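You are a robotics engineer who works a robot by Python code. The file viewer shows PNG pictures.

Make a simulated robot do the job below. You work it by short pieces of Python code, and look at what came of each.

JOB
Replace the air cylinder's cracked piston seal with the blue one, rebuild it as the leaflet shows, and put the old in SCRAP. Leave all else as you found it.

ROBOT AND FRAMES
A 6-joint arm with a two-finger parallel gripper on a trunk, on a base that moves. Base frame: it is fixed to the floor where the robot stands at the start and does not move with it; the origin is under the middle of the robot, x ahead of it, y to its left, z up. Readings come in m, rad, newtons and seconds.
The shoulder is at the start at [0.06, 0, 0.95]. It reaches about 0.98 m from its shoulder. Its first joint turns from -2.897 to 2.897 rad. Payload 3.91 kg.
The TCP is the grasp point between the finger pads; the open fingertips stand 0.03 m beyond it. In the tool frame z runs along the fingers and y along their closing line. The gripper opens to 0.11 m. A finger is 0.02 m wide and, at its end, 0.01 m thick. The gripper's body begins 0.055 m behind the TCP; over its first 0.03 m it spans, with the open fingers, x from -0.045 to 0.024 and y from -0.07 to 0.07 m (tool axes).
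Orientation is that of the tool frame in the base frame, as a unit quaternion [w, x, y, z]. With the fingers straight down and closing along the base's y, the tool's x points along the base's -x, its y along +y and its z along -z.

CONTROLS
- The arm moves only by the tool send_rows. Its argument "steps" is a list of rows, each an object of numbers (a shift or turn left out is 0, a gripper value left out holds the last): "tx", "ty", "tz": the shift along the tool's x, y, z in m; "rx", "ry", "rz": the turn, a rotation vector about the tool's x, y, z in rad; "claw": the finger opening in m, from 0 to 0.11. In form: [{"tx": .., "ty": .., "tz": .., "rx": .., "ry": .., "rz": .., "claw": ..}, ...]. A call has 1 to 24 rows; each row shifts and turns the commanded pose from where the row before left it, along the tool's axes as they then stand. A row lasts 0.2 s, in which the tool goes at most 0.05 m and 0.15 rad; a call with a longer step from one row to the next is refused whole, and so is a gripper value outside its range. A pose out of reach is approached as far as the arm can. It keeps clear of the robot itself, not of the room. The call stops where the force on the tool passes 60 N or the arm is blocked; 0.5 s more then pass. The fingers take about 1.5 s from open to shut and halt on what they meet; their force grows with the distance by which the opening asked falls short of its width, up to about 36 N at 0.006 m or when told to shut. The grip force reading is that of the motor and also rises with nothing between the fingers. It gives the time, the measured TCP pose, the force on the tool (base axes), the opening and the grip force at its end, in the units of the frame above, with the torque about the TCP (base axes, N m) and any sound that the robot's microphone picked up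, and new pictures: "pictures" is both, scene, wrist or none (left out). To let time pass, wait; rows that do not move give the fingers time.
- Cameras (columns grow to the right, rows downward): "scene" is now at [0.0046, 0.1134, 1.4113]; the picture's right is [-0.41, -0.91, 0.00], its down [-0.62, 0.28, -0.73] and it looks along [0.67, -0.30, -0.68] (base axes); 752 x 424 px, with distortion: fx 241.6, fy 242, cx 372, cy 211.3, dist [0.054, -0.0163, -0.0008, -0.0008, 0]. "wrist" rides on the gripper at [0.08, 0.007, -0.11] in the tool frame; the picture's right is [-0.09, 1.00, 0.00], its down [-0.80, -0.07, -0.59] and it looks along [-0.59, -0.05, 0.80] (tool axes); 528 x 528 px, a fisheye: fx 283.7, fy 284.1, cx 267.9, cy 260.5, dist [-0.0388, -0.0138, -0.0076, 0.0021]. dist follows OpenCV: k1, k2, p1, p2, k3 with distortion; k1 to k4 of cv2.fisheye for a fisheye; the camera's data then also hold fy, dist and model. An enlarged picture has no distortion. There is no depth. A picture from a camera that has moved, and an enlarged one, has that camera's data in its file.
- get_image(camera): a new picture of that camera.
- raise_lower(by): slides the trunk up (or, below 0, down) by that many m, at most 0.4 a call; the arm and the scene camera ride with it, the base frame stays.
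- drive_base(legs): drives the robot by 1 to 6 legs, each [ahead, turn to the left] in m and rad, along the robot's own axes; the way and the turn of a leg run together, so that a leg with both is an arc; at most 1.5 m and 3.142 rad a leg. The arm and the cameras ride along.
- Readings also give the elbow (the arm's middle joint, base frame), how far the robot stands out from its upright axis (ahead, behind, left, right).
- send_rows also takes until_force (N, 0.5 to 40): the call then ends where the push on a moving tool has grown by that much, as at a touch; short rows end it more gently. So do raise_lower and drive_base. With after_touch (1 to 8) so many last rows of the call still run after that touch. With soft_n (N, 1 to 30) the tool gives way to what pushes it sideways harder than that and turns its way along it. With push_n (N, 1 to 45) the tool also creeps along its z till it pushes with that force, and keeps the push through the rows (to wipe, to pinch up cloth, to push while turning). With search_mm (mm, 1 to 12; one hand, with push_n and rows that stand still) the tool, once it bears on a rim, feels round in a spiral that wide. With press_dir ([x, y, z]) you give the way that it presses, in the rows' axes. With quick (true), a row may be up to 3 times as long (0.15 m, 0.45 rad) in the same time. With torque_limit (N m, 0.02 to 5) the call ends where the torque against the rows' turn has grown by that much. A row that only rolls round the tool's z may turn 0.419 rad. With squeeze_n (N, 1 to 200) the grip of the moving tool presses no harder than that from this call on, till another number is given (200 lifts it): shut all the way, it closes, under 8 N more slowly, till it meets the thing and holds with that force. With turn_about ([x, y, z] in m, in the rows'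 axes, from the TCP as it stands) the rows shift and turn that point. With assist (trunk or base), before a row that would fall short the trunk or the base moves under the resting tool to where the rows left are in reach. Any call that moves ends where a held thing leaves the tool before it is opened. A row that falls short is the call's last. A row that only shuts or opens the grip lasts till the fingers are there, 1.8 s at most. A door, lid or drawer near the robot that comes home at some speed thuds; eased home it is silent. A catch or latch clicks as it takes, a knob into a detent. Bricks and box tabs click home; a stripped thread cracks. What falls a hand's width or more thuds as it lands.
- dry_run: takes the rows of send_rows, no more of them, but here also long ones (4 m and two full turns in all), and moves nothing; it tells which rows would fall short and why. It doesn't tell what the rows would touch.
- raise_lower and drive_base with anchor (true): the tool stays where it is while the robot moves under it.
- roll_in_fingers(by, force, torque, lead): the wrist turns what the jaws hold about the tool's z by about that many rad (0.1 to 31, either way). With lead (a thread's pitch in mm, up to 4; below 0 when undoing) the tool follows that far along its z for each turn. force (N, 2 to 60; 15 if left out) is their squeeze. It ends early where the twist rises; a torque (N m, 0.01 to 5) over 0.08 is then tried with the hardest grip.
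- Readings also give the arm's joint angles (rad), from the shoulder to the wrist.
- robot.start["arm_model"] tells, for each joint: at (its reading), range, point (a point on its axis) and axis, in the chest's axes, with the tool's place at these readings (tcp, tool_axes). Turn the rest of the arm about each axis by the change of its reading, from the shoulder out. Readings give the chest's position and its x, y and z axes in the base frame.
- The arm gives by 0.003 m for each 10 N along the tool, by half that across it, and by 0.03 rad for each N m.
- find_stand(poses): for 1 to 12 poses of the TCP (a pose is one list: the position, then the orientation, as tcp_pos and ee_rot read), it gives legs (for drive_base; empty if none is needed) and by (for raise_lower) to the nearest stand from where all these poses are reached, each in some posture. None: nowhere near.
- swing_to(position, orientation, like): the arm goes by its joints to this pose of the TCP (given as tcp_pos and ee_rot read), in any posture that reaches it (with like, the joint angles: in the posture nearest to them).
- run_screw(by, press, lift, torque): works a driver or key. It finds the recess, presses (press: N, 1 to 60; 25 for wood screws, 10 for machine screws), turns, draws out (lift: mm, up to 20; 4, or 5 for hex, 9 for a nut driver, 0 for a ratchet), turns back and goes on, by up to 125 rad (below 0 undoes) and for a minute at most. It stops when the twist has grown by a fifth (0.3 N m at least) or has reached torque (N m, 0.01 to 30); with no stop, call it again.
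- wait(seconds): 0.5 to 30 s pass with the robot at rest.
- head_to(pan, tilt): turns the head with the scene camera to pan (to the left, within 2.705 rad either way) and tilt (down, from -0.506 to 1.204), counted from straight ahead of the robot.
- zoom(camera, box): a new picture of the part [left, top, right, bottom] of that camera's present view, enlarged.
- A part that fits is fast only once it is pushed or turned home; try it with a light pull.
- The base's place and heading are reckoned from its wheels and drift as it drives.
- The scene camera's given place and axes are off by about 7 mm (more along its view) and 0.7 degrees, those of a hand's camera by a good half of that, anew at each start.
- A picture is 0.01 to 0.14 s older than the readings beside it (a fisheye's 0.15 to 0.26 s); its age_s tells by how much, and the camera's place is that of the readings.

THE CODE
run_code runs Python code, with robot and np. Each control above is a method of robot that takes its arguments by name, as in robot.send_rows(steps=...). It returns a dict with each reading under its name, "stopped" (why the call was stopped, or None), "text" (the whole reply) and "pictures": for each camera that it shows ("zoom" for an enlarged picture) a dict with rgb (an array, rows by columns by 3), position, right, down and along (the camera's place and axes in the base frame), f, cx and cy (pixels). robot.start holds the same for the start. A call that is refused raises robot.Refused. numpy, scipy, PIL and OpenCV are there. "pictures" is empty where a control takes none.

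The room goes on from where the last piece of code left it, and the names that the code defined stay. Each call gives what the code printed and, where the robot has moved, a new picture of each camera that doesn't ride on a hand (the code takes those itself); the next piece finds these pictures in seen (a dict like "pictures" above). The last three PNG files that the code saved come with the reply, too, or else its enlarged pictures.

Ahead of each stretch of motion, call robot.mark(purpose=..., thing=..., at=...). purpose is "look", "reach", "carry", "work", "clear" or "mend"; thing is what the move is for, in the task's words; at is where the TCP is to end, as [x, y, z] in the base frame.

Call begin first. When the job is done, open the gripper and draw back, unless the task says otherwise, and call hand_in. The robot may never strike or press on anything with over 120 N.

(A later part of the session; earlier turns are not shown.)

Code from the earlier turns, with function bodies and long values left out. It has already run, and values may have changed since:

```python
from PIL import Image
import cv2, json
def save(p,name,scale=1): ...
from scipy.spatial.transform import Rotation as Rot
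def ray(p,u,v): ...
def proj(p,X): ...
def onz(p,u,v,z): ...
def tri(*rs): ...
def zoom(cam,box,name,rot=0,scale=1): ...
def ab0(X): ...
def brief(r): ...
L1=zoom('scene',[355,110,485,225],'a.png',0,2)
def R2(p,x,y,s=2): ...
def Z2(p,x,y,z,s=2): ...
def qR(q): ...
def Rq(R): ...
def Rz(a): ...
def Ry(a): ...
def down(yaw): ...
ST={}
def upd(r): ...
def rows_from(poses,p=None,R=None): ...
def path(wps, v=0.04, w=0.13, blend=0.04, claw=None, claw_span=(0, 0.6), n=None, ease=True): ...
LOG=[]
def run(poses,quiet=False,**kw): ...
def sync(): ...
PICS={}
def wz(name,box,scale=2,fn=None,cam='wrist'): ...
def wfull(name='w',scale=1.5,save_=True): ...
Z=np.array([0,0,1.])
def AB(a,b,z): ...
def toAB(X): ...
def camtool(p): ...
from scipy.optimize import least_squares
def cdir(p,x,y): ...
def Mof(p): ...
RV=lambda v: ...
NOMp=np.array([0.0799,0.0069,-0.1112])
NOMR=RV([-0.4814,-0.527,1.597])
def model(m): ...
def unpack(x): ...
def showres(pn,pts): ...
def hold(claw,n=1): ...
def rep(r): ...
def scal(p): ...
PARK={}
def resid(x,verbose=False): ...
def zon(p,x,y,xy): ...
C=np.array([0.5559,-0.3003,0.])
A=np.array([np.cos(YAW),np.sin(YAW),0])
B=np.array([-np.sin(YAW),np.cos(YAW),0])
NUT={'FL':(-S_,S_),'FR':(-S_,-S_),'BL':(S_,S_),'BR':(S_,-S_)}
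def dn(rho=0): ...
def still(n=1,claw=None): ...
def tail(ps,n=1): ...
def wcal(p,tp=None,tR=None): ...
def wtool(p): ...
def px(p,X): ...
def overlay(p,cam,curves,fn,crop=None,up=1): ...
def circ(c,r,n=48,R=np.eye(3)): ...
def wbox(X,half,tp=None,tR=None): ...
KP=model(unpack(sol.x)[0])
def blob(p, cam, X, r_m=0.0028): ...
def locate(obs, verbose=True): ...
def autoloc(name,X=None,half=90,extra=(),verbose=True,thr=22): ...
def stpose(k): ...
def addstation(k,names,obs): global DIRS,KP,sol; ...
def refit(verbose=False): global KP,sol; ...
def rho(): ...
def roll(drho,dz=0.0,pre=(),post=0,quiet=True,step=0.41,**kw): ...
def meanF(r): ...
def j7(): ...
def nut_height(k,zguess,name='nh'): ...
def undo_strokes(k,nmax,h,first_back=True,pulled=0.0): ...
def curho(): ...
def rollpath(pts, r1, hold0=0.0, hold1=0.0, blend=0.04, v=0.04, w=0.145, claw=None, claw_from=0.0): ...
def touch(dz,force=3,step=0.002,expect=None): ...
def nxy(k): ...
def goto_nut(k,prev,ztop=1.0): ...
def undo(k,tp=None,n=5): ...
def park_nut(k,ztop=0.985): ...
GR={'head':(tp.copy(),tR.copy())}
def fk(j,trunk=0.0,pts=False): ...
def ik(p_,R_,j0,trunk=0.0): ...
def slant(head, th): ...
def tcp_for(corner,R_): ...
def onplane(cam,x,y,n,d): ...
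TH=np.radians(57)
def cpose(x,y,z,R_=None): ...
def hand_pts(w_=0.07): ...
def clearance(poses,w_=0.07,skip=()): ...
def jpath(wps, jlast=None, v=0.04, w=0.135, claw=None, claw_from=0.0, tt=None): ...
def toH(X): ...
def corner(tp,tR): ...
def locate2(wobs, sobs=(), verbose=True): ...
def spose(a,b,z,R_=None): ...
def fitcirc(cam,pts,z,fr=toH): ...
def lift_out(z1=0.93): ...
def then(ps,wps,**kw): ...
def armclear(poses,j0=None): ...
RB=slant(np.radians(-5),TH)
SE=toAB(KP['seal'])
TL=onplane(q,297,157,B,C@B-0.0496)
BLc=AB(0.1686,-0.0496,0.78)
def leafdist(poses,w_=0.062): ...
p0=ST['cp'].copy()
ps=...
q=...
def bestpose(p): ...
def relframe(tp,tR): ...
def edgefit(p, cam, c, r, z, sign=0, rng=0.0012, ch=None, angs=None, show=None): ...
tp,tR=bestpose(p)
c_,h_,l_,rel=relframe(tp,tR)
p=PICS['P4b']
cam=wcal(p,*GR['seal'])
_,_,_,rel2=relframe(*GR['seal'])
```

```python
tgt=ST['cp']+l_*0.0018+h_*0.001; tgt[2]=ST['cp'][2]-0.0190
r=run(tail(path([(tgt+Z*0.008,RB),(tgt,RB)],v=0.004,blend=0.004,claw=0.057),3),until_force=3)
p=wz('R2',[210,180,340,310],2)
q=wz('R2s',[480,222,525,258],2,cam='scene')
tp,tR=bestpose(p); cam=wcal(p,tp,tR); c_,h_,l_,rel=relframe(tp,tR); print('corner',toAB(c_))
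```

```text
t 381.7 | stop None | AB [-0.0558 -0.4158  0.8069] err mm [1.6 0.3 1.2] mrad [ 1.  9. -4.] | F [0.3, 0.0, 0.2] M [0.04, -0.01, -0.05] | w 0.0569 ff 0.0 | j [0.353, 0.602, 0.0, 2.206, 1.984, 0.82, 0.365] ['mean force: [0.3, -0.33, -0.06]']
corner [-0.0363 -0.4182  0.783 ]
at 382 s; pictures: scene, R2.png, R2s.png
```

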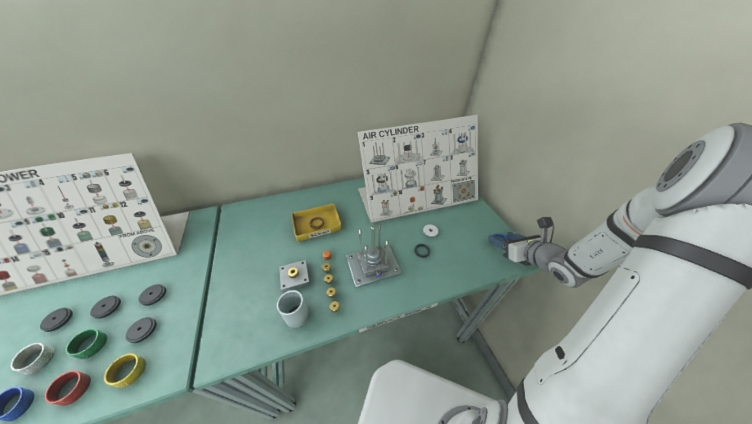

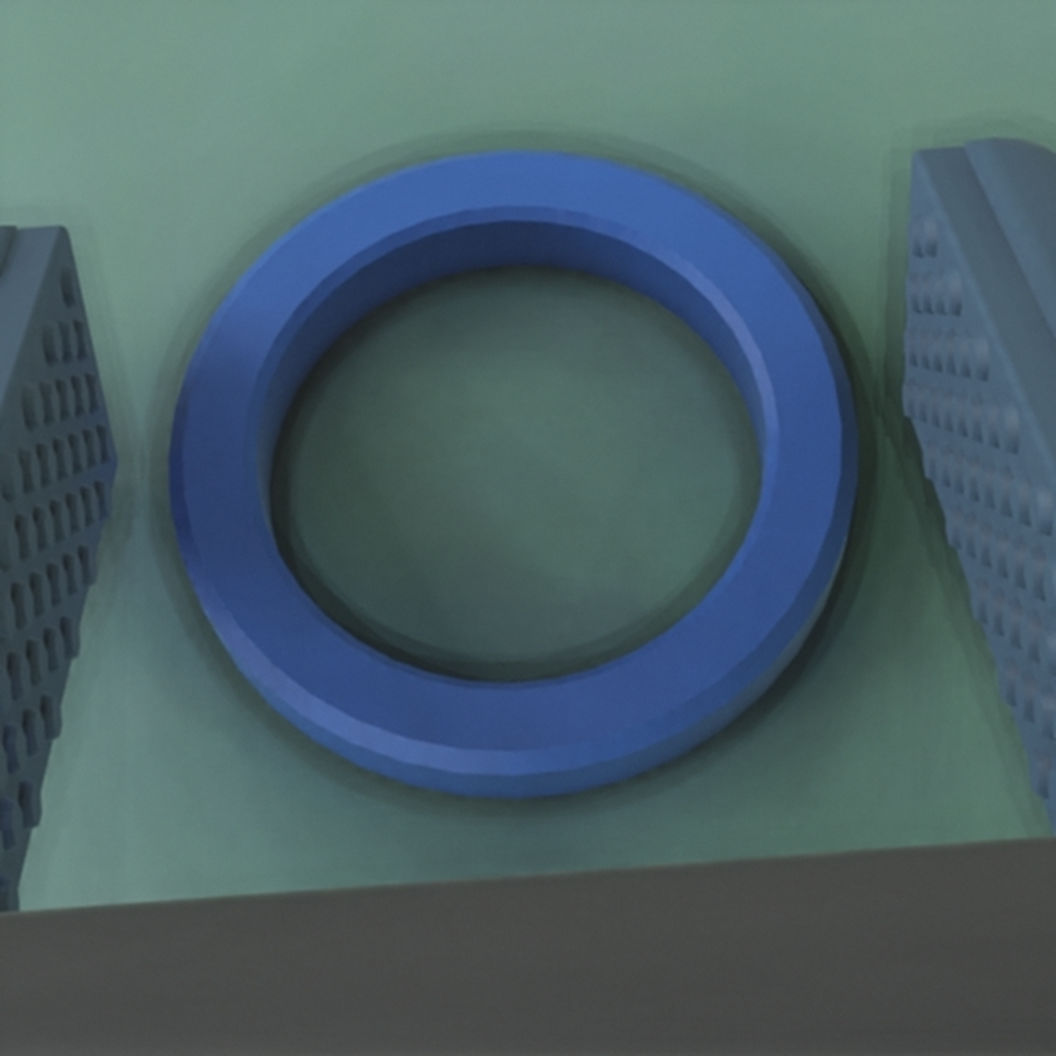

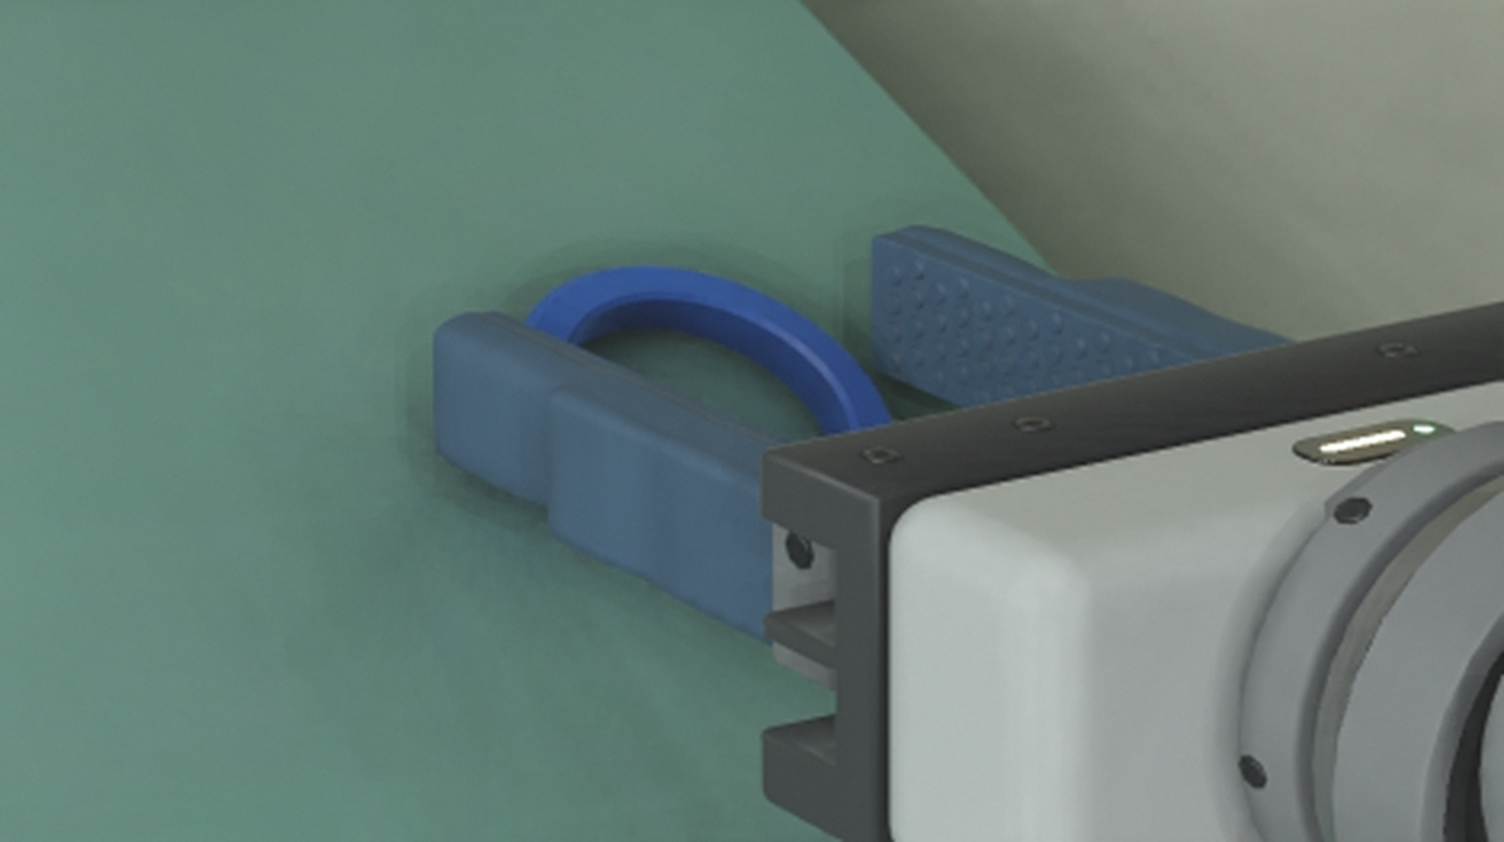

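```python
t2=ST['cp']-Z*0.001-h_*0.0007
r=run([(t2,RB,None)]*2+[(t2,RB,0.0)]+[(t2,RB,None)]*4,squeeze_n=15)
p=wz('R3',[210,180,340,310],2)
```

```text
t 383.9 | stop None | AB [-0.0585 -0.4163  0.806 ] err mm [-0.5  0.5  1.3] mrad [ 0.  4. -4.] | F [-0.6, 0.5, 1.0] M [-0.01, -0.01, -0.02] | w 0.0491 ff 12.1 | j [0.354, 0.606, 0.0, 2.208, 1.986, 0.822, 0.36] ['mean force: [0.13, 0.26, 0.37]']
at 384 s; pictures: scene, R3.png
```

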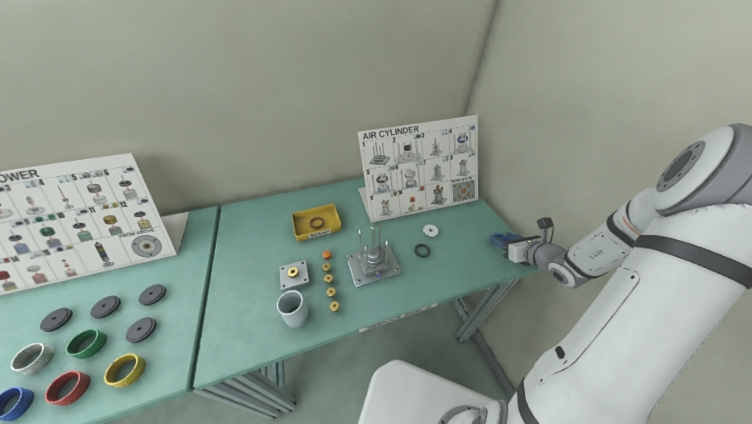

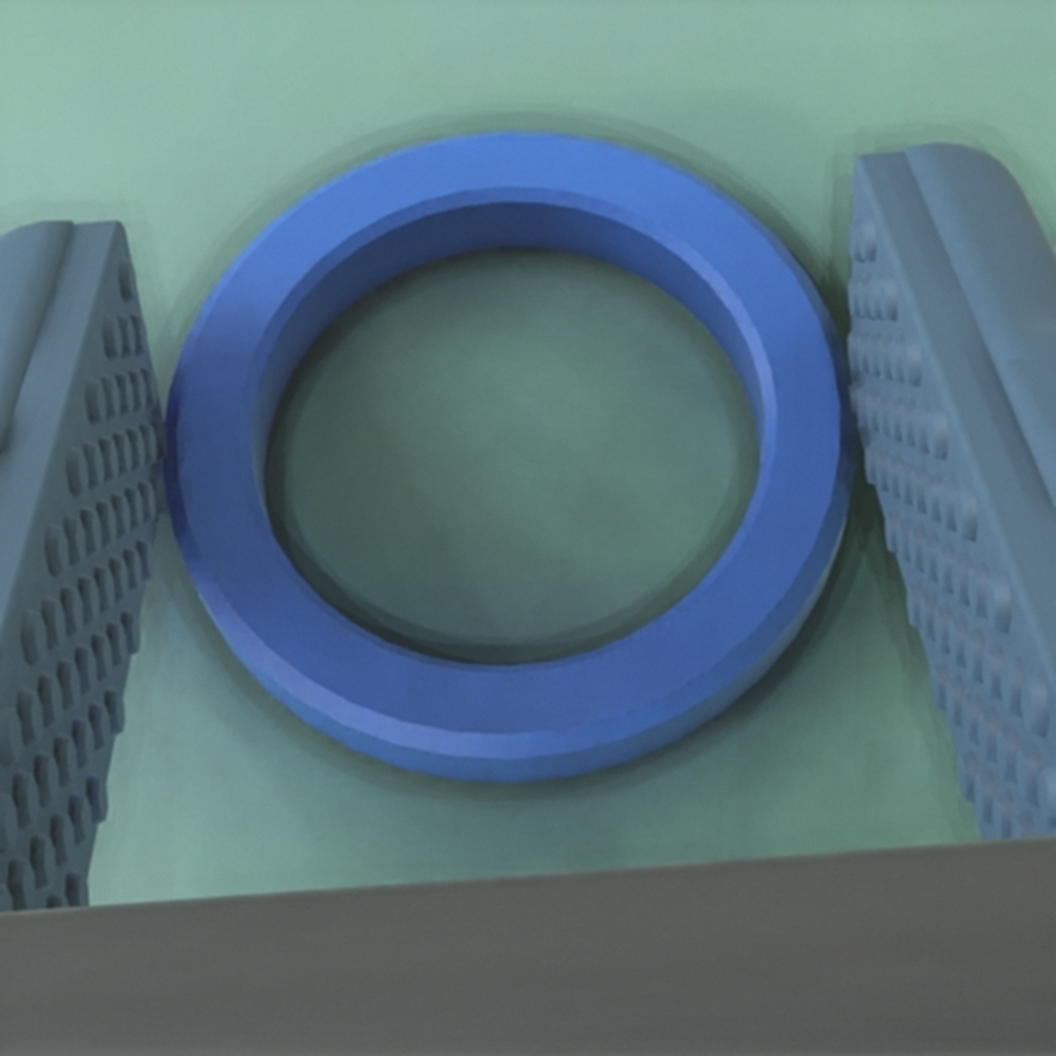

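```python
ST['cp']=ST['cp']+Z*0.001; ST['cR']=RV([0,0.004,-0.002])@ST['cR']
robot.mark(purpose='carry',thing='blue seal',at=list(cpose(0.0018,0,0.8325)[0]))
p0=ST['cp'].copy()
ps=path([(p0+Z*0.19,RB),cpose(0.0018,0,0.982),cpose(0.0018,0,0.945)],blend=[0.12,0.012],v=0.038)
ps=then(ps,[cpose(0.0018,0,0.929)],v=0.006,ease=False)
print(len(ps),clearance(ps,0.049),armclear(ps))
print([round(float(corner(q_[0],q_[1])[2]),3) for q_ in ps],[round(float(corner(q_[0],q_[1])[1]),3) for q_ in ps])
r=run(tail(ps,3))
p=wz('S1',[170,160,370,330],2)
q=wz('S1s',[350,212,404,262],2,cam='scene')
print(px(wcal(p),[KP['t'+k] for k in NUT]))
```

```text
21 {'rod': (0.0184, 20), 'tieFL': (0.0084, 20), 'tieFR': (0.0362, 20), 'tieBR': (0.0083, 20), 'table': (0.0146, 0)} ('forearm rod 0.150 wall 0.069 ik 0.0000', array([-0.39, -0.03,  0.  ,  2.18,  1.42,  0.75,  0.4 ]), array([0.36, 0.57, 0.  , 2.42, 1.96, 0.85, 1.01]), 'max step 0.14')
[0.794, 0.821, 0.857, 0.894, 0.928, 0.954, 0.968, 0.974, 0.975, 0.976, 0.977, 0.978, 0.979, 0.98, 0.981, 0.981, 0.958, 0.945, 0.94, 0.934, 0.929] [-0.269, -0.269, -0.269, -0.268, -0.26, -0.244, -0.222, -0.198, -0.174, -0.15, -0.126, -0.102, -0.078, -0.054, -0.029, -0.005, 0.0, 0.0, 0.0, 0.0, 0.0]
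t 388.8 | stop None | AB [-0.013  -0.0128  0.9544] err mm [-0.7  0.1  0.7] mrad [0. 2. 0.] | F [0.3, -0.2, -0.3] M [0.05, -0.01, -0.02] | w 0.0491 ff 12.2 | j [-0.394, 0.091, 0.0, 2.423, 1.585, 0.819, 0.778] ['mean force: [0.03, -0.12, -0.48]']
[[237.8648 543.3371]
 [571.2865 829.3876]
 [529.7262 253.8018]
 [866.7269 491.2631]]
at 389 s; pictures: scene, S1.png, S1s.png
```

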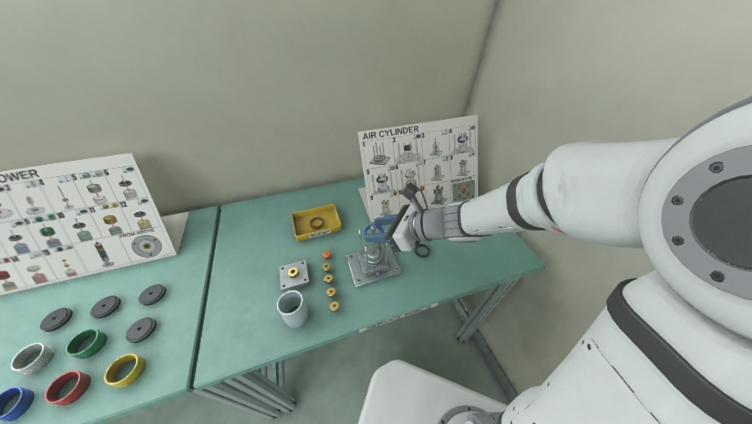

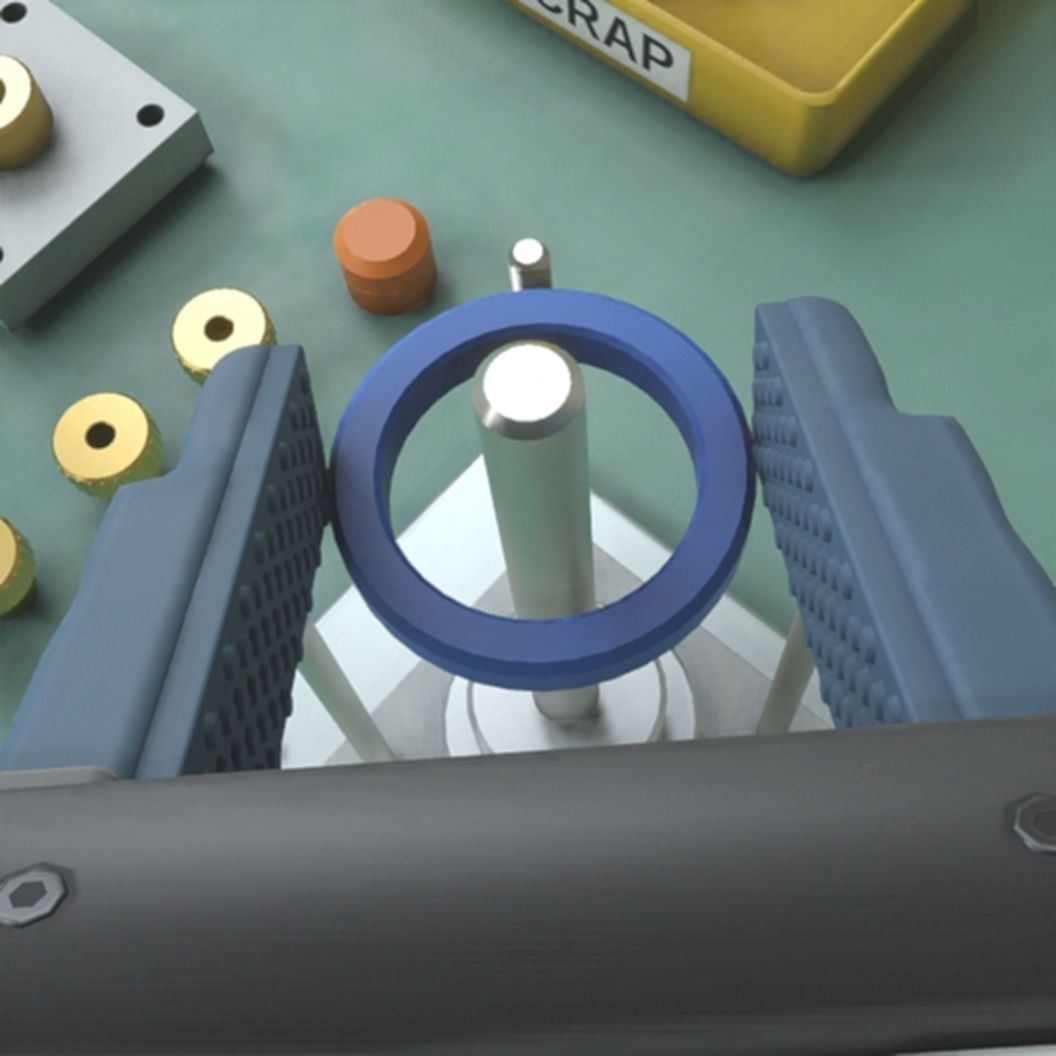

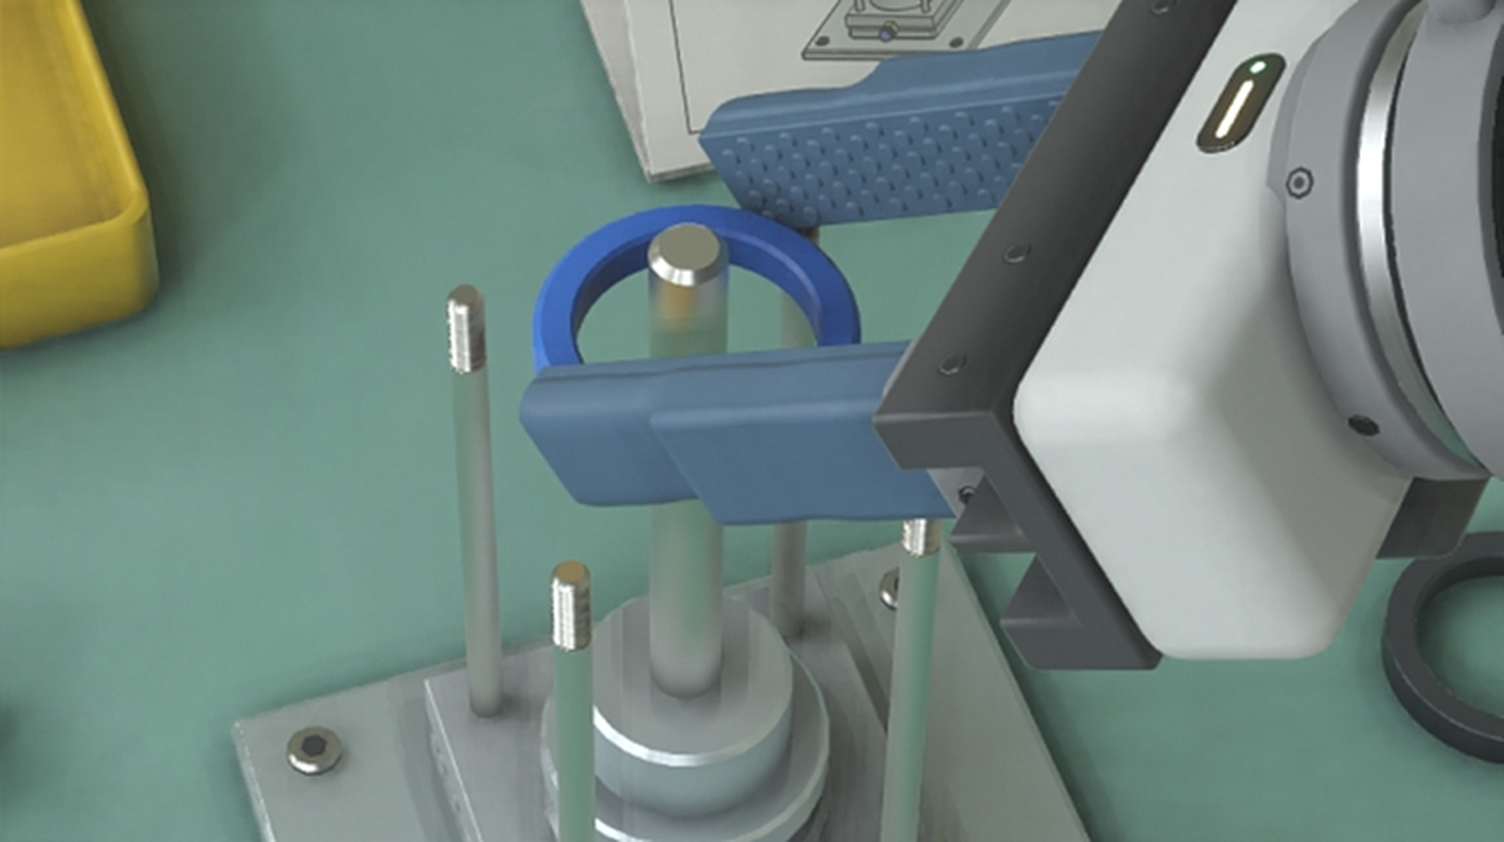

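```python
import inspect
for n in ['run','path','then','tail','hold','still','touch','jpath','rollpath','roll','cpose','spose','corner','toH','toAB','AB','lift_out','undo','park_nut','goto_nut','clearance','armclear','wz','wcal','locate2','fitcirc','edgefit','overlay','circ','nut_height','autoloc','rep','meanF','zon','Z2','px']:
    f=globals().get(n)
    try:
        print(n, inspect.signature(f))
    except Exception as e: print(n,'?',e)
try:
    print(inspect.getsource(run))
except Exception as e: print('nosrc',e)
print(ST['cp'],ST['p'],toH(corner(ST['cp'],ST['cR'])) )
print({k:(np.round(v[0],4)) for k,v in PARK.items()})
print({k:(np.round(v[0],4)) for k,v in GR.items()})
print(sorted(PICS.keys()))
```

```text
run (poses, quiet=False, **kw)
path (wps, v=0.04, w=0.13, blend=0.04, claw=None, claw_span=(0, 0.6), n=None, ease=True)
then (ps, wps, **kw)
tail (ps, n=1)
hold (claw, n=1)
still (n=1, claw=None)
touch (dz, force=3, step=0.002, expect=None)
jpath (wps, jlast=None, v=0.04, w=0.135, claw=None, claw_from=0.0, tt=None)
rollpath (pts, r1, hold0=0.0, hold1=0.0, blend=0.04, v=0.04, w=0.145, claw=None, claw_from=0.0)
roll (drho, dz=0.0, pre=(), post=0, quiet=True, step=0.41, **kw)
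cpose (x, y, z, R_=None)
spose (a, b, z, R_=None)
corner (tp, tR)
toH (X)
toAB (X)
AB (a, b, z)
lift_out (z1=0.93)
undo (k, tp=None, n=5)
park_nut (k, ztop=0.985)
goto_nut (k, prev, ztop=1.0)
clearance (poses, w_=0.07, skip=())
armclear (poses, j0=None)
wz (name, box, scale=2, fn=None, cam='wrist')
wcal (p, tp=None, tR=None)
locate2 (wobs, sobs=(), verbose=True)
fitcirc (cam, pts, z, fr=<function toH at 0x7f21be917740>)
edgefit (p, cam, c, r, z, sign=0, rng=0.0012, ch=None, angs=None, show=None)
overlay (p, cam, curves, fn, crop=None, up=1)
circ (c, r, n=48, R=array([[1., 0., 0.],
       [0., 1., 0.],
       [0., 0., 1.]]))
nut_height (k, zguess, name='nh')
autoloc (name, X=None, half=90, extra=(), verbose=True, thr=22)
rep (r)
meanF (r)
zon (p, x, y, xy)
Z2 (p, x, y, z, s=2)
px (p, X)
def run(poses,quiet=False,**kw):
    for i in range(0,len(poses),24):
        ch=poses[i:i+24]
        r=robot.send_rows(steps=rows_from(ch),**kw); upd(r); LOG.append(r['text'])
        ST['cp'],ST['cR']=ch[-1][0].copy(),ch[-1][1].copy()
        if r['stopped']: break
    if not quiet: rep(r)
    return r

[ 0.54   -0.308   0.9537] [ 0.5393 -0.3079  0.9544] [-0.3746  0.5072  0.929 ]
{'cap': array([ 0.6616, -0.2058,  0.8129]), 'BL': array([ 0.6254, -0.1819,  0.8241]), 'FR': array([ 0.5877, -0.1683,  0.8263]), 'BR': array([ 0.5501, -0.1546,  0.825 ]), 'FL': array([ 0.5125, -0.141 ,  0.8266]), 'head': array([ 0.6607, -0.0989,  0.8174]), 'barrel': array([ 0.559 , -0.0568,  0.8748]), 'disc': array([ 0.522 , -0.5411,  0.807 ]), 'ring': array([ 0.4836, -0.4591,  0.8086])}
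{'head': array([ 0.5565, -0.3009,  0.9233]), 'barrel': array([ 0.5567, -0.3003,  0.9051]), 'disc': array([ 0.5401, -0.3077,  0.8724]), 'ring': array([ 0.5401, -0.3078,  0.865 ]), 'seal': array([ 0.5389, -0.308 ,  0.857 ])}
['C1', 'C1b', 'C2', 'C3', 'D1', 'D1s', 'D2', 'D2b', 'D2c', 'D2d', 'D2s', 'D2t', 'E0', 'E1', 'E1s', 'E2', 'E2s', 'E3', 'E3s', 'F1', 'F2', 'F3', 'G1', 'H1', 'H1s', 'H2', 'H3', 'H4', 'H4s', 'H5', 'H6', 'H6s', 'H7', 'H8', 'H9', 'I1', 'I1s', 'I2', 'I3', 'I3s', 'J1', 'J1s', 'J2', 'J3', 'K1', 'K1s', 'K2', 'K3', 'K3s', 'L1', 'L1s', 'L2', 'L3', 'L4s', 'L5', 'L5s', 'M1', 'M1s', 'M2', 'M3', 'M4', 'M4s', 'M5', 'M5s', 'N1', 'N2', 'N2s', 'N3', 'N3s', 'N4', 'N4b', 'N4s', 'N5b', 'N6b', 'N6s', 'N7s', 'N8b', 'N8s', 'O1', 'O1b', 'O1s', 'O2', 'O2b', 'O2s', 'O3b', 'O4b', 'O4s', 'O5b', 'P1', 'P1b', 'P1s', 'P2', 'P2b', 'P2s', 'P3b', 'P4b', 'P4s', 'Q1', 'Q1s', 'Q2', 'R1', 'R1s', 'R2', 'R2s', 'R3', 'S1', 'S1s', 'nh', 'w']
at 389 s; pictures: none, as the robot has not moved
```

```python
def savepic(name,fn=None):
    p=PICS[name]; s=p.get('scale',1); Image.fromarray(cv2.resize(np.asarray(p['rgb']),None,fx=s,fy=s,interpolation=cv2.INTER_CUBIC)).save(fn or name+'_v.png')
savepic('S1'); savepic('S1s'); savepic('P3b')
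```

```text
at 389 s; pictures: S1_v.png, S1s_v.png, P3b_v.png
```

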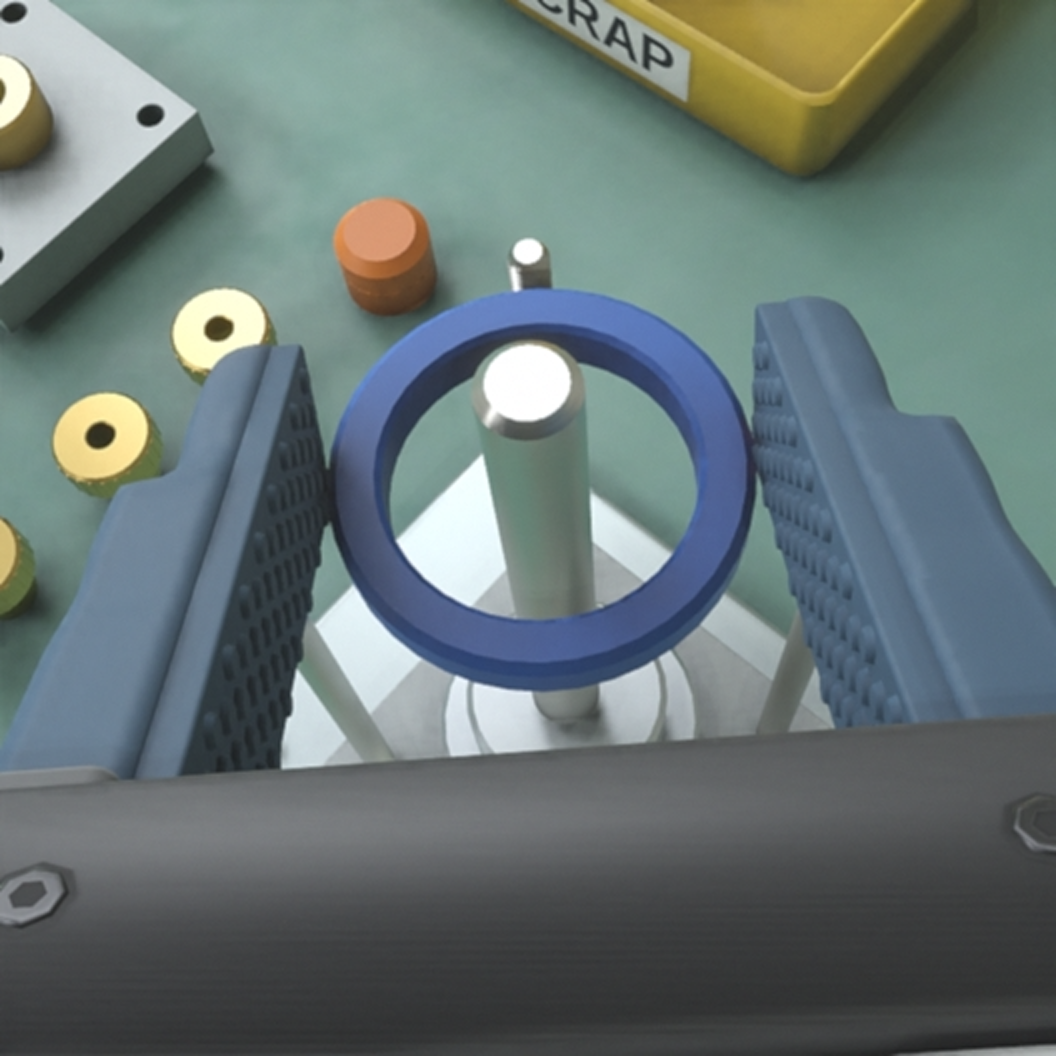

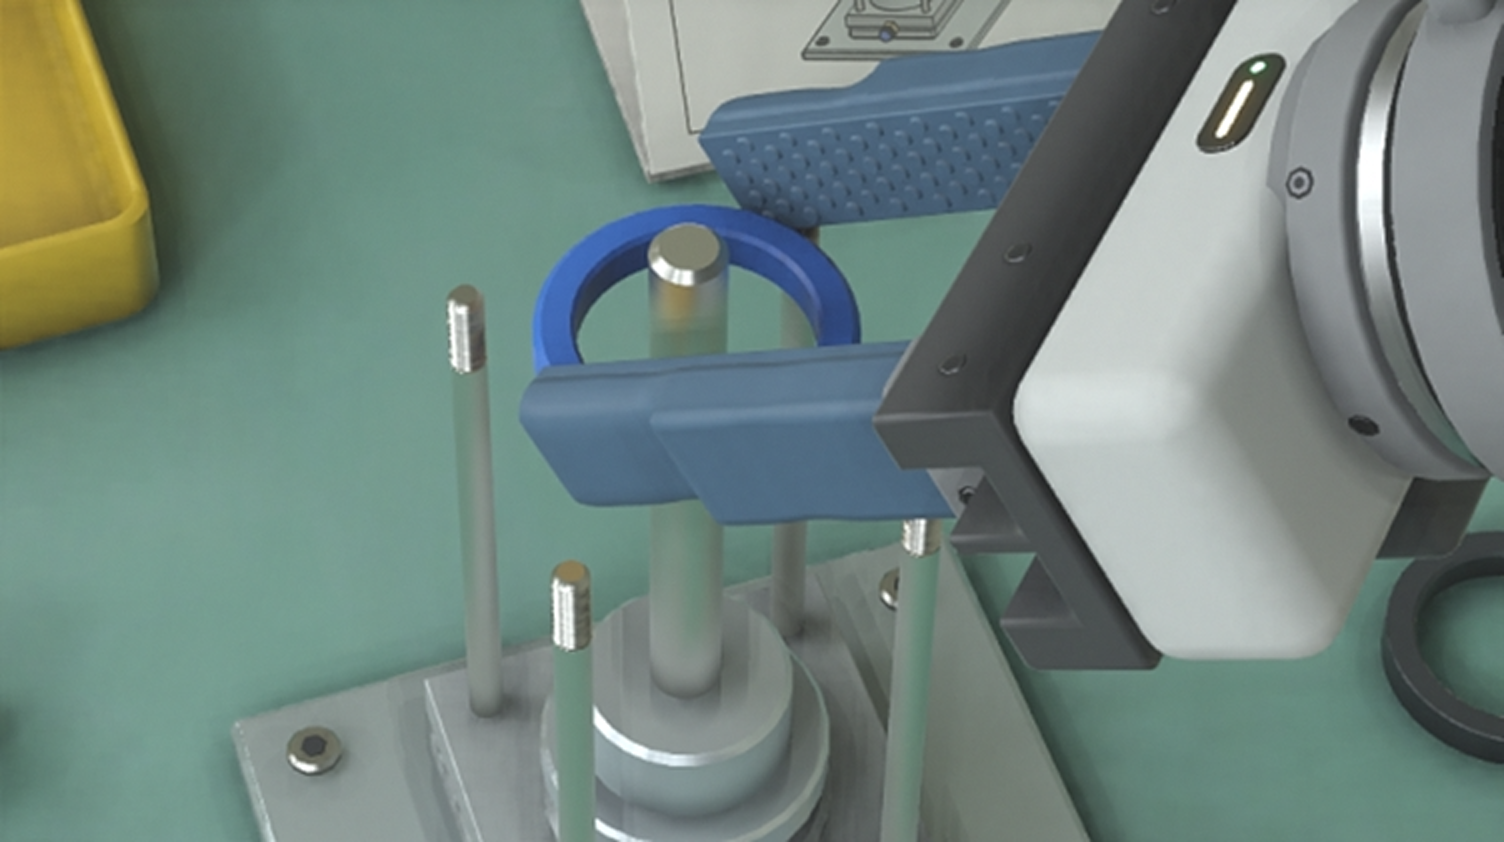

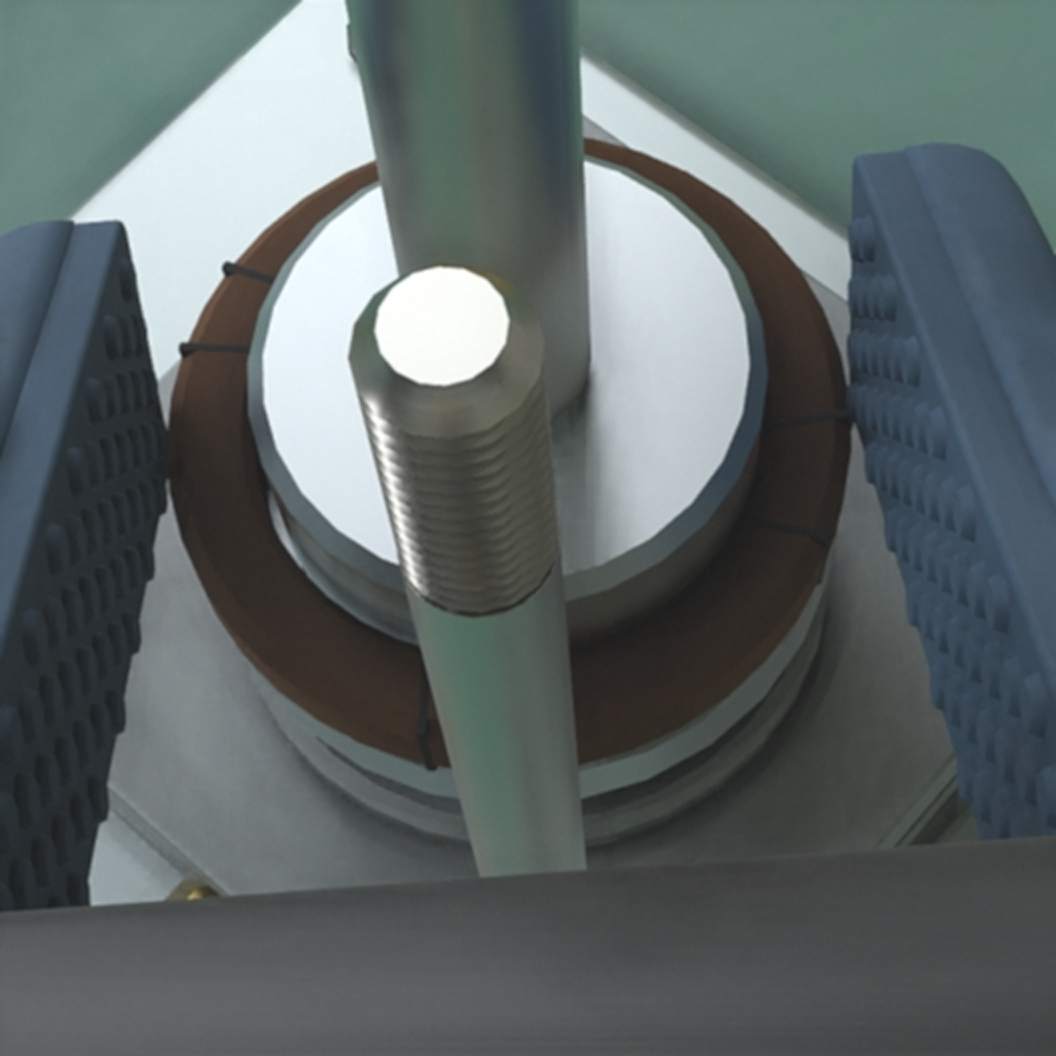

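```python
robot.mark(purpose='carry',thing='blue seal',at=list(cpose(0.0018,0,0.8325)[0]))
zs=np.linspace(0.929,0.853,17)[1:]
ps=[(*cpose(0.0018,0,z),None) for z in zs]
r=run(tail(ps,3),until_force=4)
print(corner(ST['p'],ST['R']))
wz('S2',[210,180,340,310],2); wz('S2s',[345,225,405,285],2,cam='scene')
```

```text
t 392.1 | stop stopped in row 14: the force on the tool changed by as much as was asked; the commanded pose now lies on the row's line, as far along as the tool got | AB [-0.014  -0.0113  0.897 ] err mm [-1.1  1.8 19.3] mrad [2. 4. 2.] | F [0.1, 0.8, -1.3] M [0.01, 0.04, 0.01] | w 0.0491 ff 12.1 | j [-0.394, 0.239, 0.0, 2.471, 1.765, 0.84, 0.515] ["stopped in row 14: the force on the tool changed by as much as was asked; the commanded pose now lies on the row's line, as far along as the tool got"]
[0.0015 0.0022 0.8722]
at 392 s; pictures: scene, S2.png, S2s.png
```

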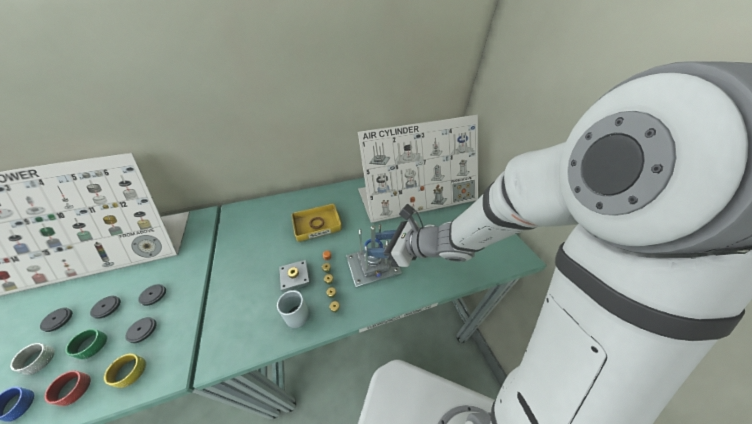

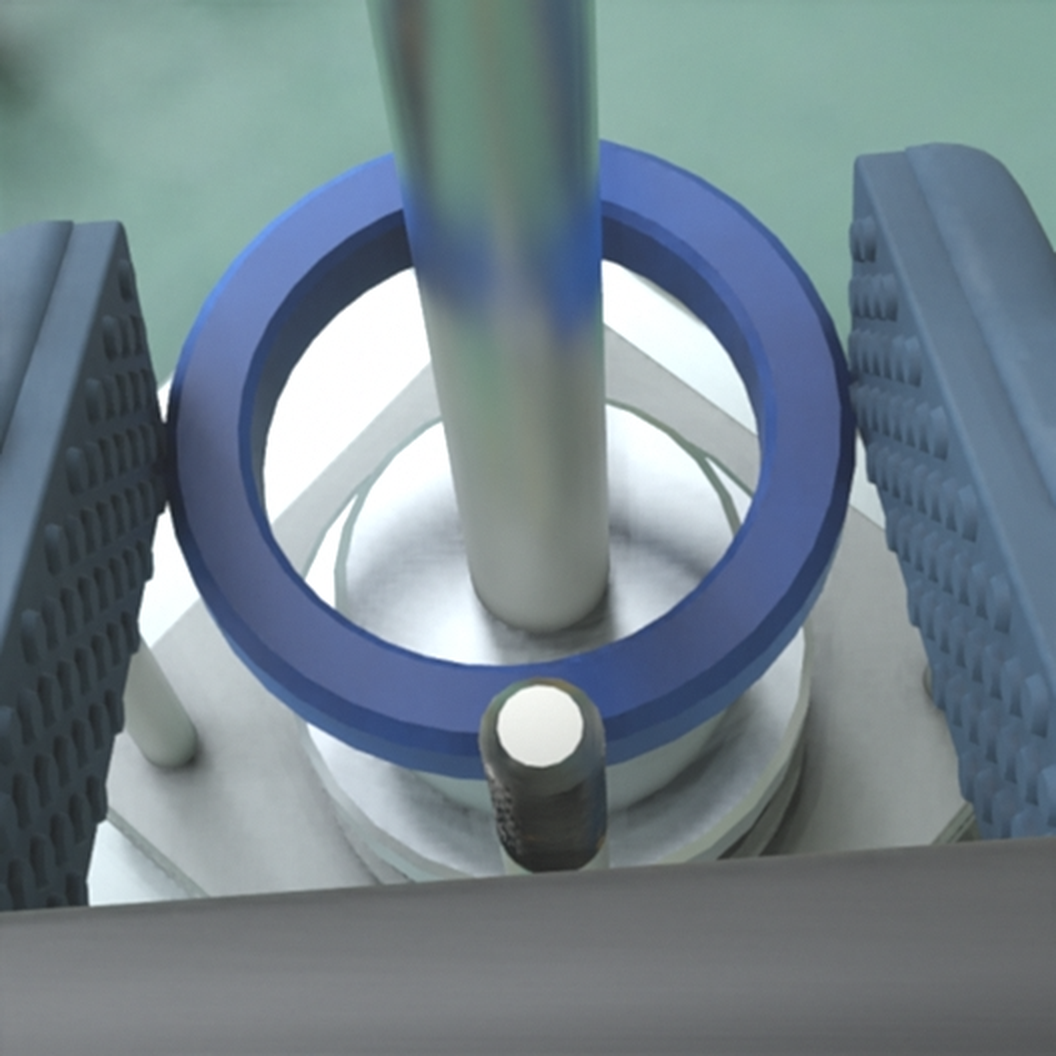

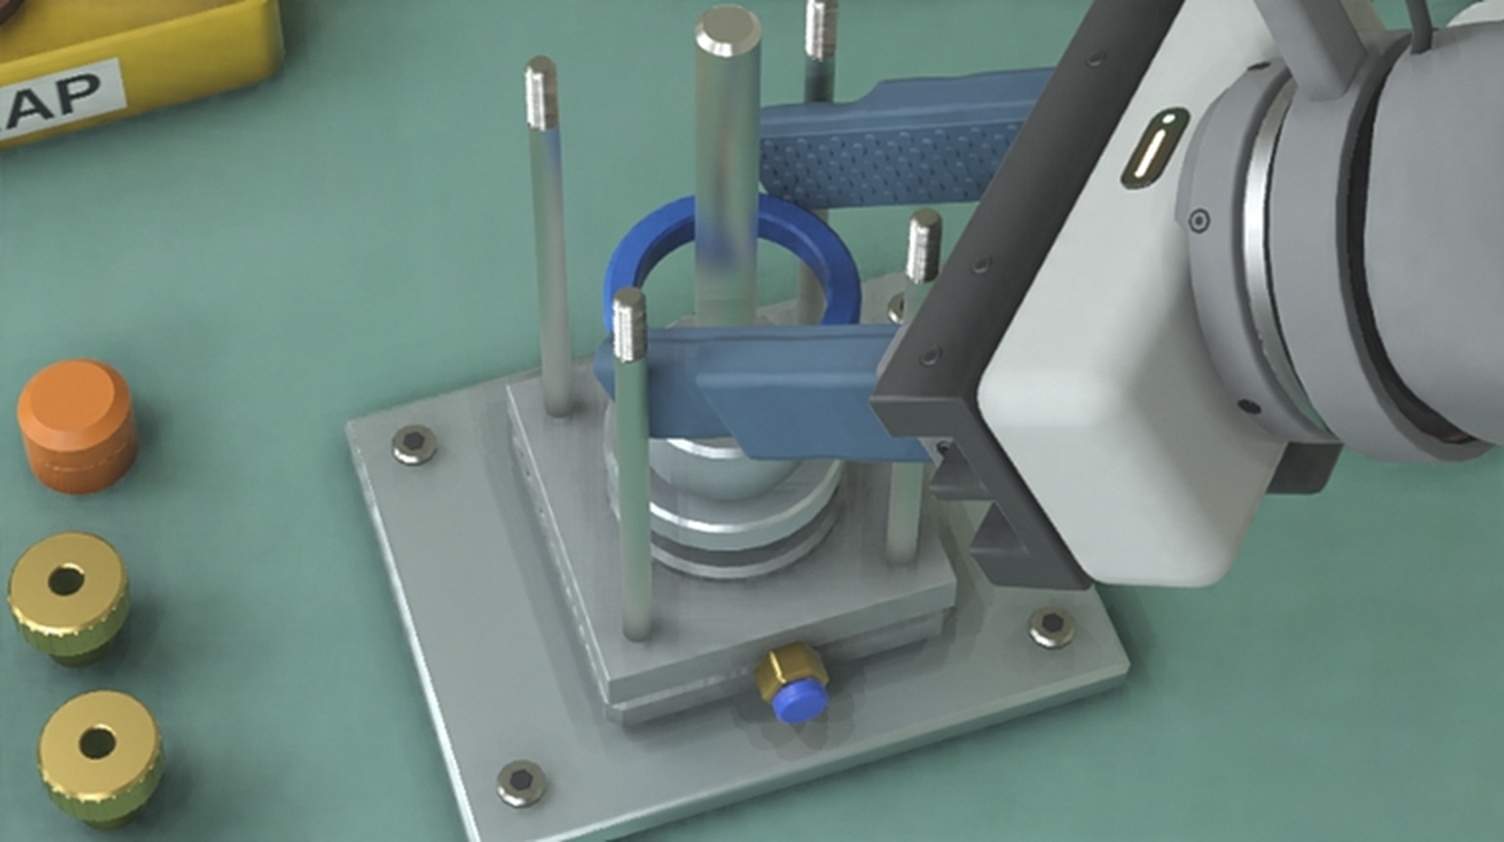

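```python
print(LOG[-1])
p=PICS['S2']; cam=wcal(p)
for k in KP:
    if k[0]=='t': print(k, toH(KP[k]), px(cam,KP[k]))
tp,tR=bestpose(p); print('best',corner(tp,tR))
ps_=PICS['S2s']; cs=scal(ps_)
w=ST['w']
for nm,tpnt in [('p+-',(0.0096,-(w/2+0.001),0.03)),('p++',(0.0096,(w/2+0.001),0.03))]:
    print(nm,px(cs,tp+tR@np.array(tpnt)))
for k in KP:
    if k[0]=='t': print(k, px(cs,KP[k]))
wz('S2w',[150,85,400,335],2); wz('S2t',[355,235,395,275],2,cam='scene')
```

```text
time: 392.1
tcp_pos: [0.5389, -0.3062, 0.897]
ee_rot: [-0.105, 0.858, 0.191, 0.464]
ft_force: [0.1, 0.8, -1.3]
moment: [0.01, 0.04, 0.01]
width: 0.0491
finger_force: 12.1
joint angles: [-0.394, 0.239, 0.0, 2.471, 1.765, 0.84, 0.515]
elbow: [0.2284, -0.2674, 1.3335]
joints allow a turn about the tool's z of: [2.443, -3.491]
trunk travel left (down, up): [-0.375, 0.235]
robot x, y, heading: [0.0906, -0.14, -1.014]
stands out: [0.428, 0.26, 0.328, 0.263]
chest position: [0.091, -0.1426, 0.9496]
chest axes: [[0.5276, -0.8495, -0.0004], [0.8495, 0.5276, -0.0002], [0.0003, -0.0002, 1.0]]
head pan, tilt: [0.351, 0.799]
stopped in row 14: the force on the tool changed by as much as was asked; the commanded pose now lies on the row's line, as far along as the tool got
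tFL [-0.      0.0398  0.9206] [[-230.3413  119.3572]]
tFR [-0.0397  0.      0.9206] [[549.9876 757.5722]]
tBL [0.0397 0.0001 0.9206] [[ 458.2856 -501.7111]]
tBR [ 0.     -0.0397  0.9206] [[1252.9513  -18.7298]]
best [0.0016 0.0013 0.8722]
p+- [[604.8829 324.0057]]
p++ [[727.0824 133.7933]]
tFL [[628.5434 296.6561]]
tFR [[926.0366 217.7303]]
tBL [[539.8667  64.9358]]
tBR [[822.0147  -5.0955]]
at 392 s; pictures: S2w.png, S2t.png
```

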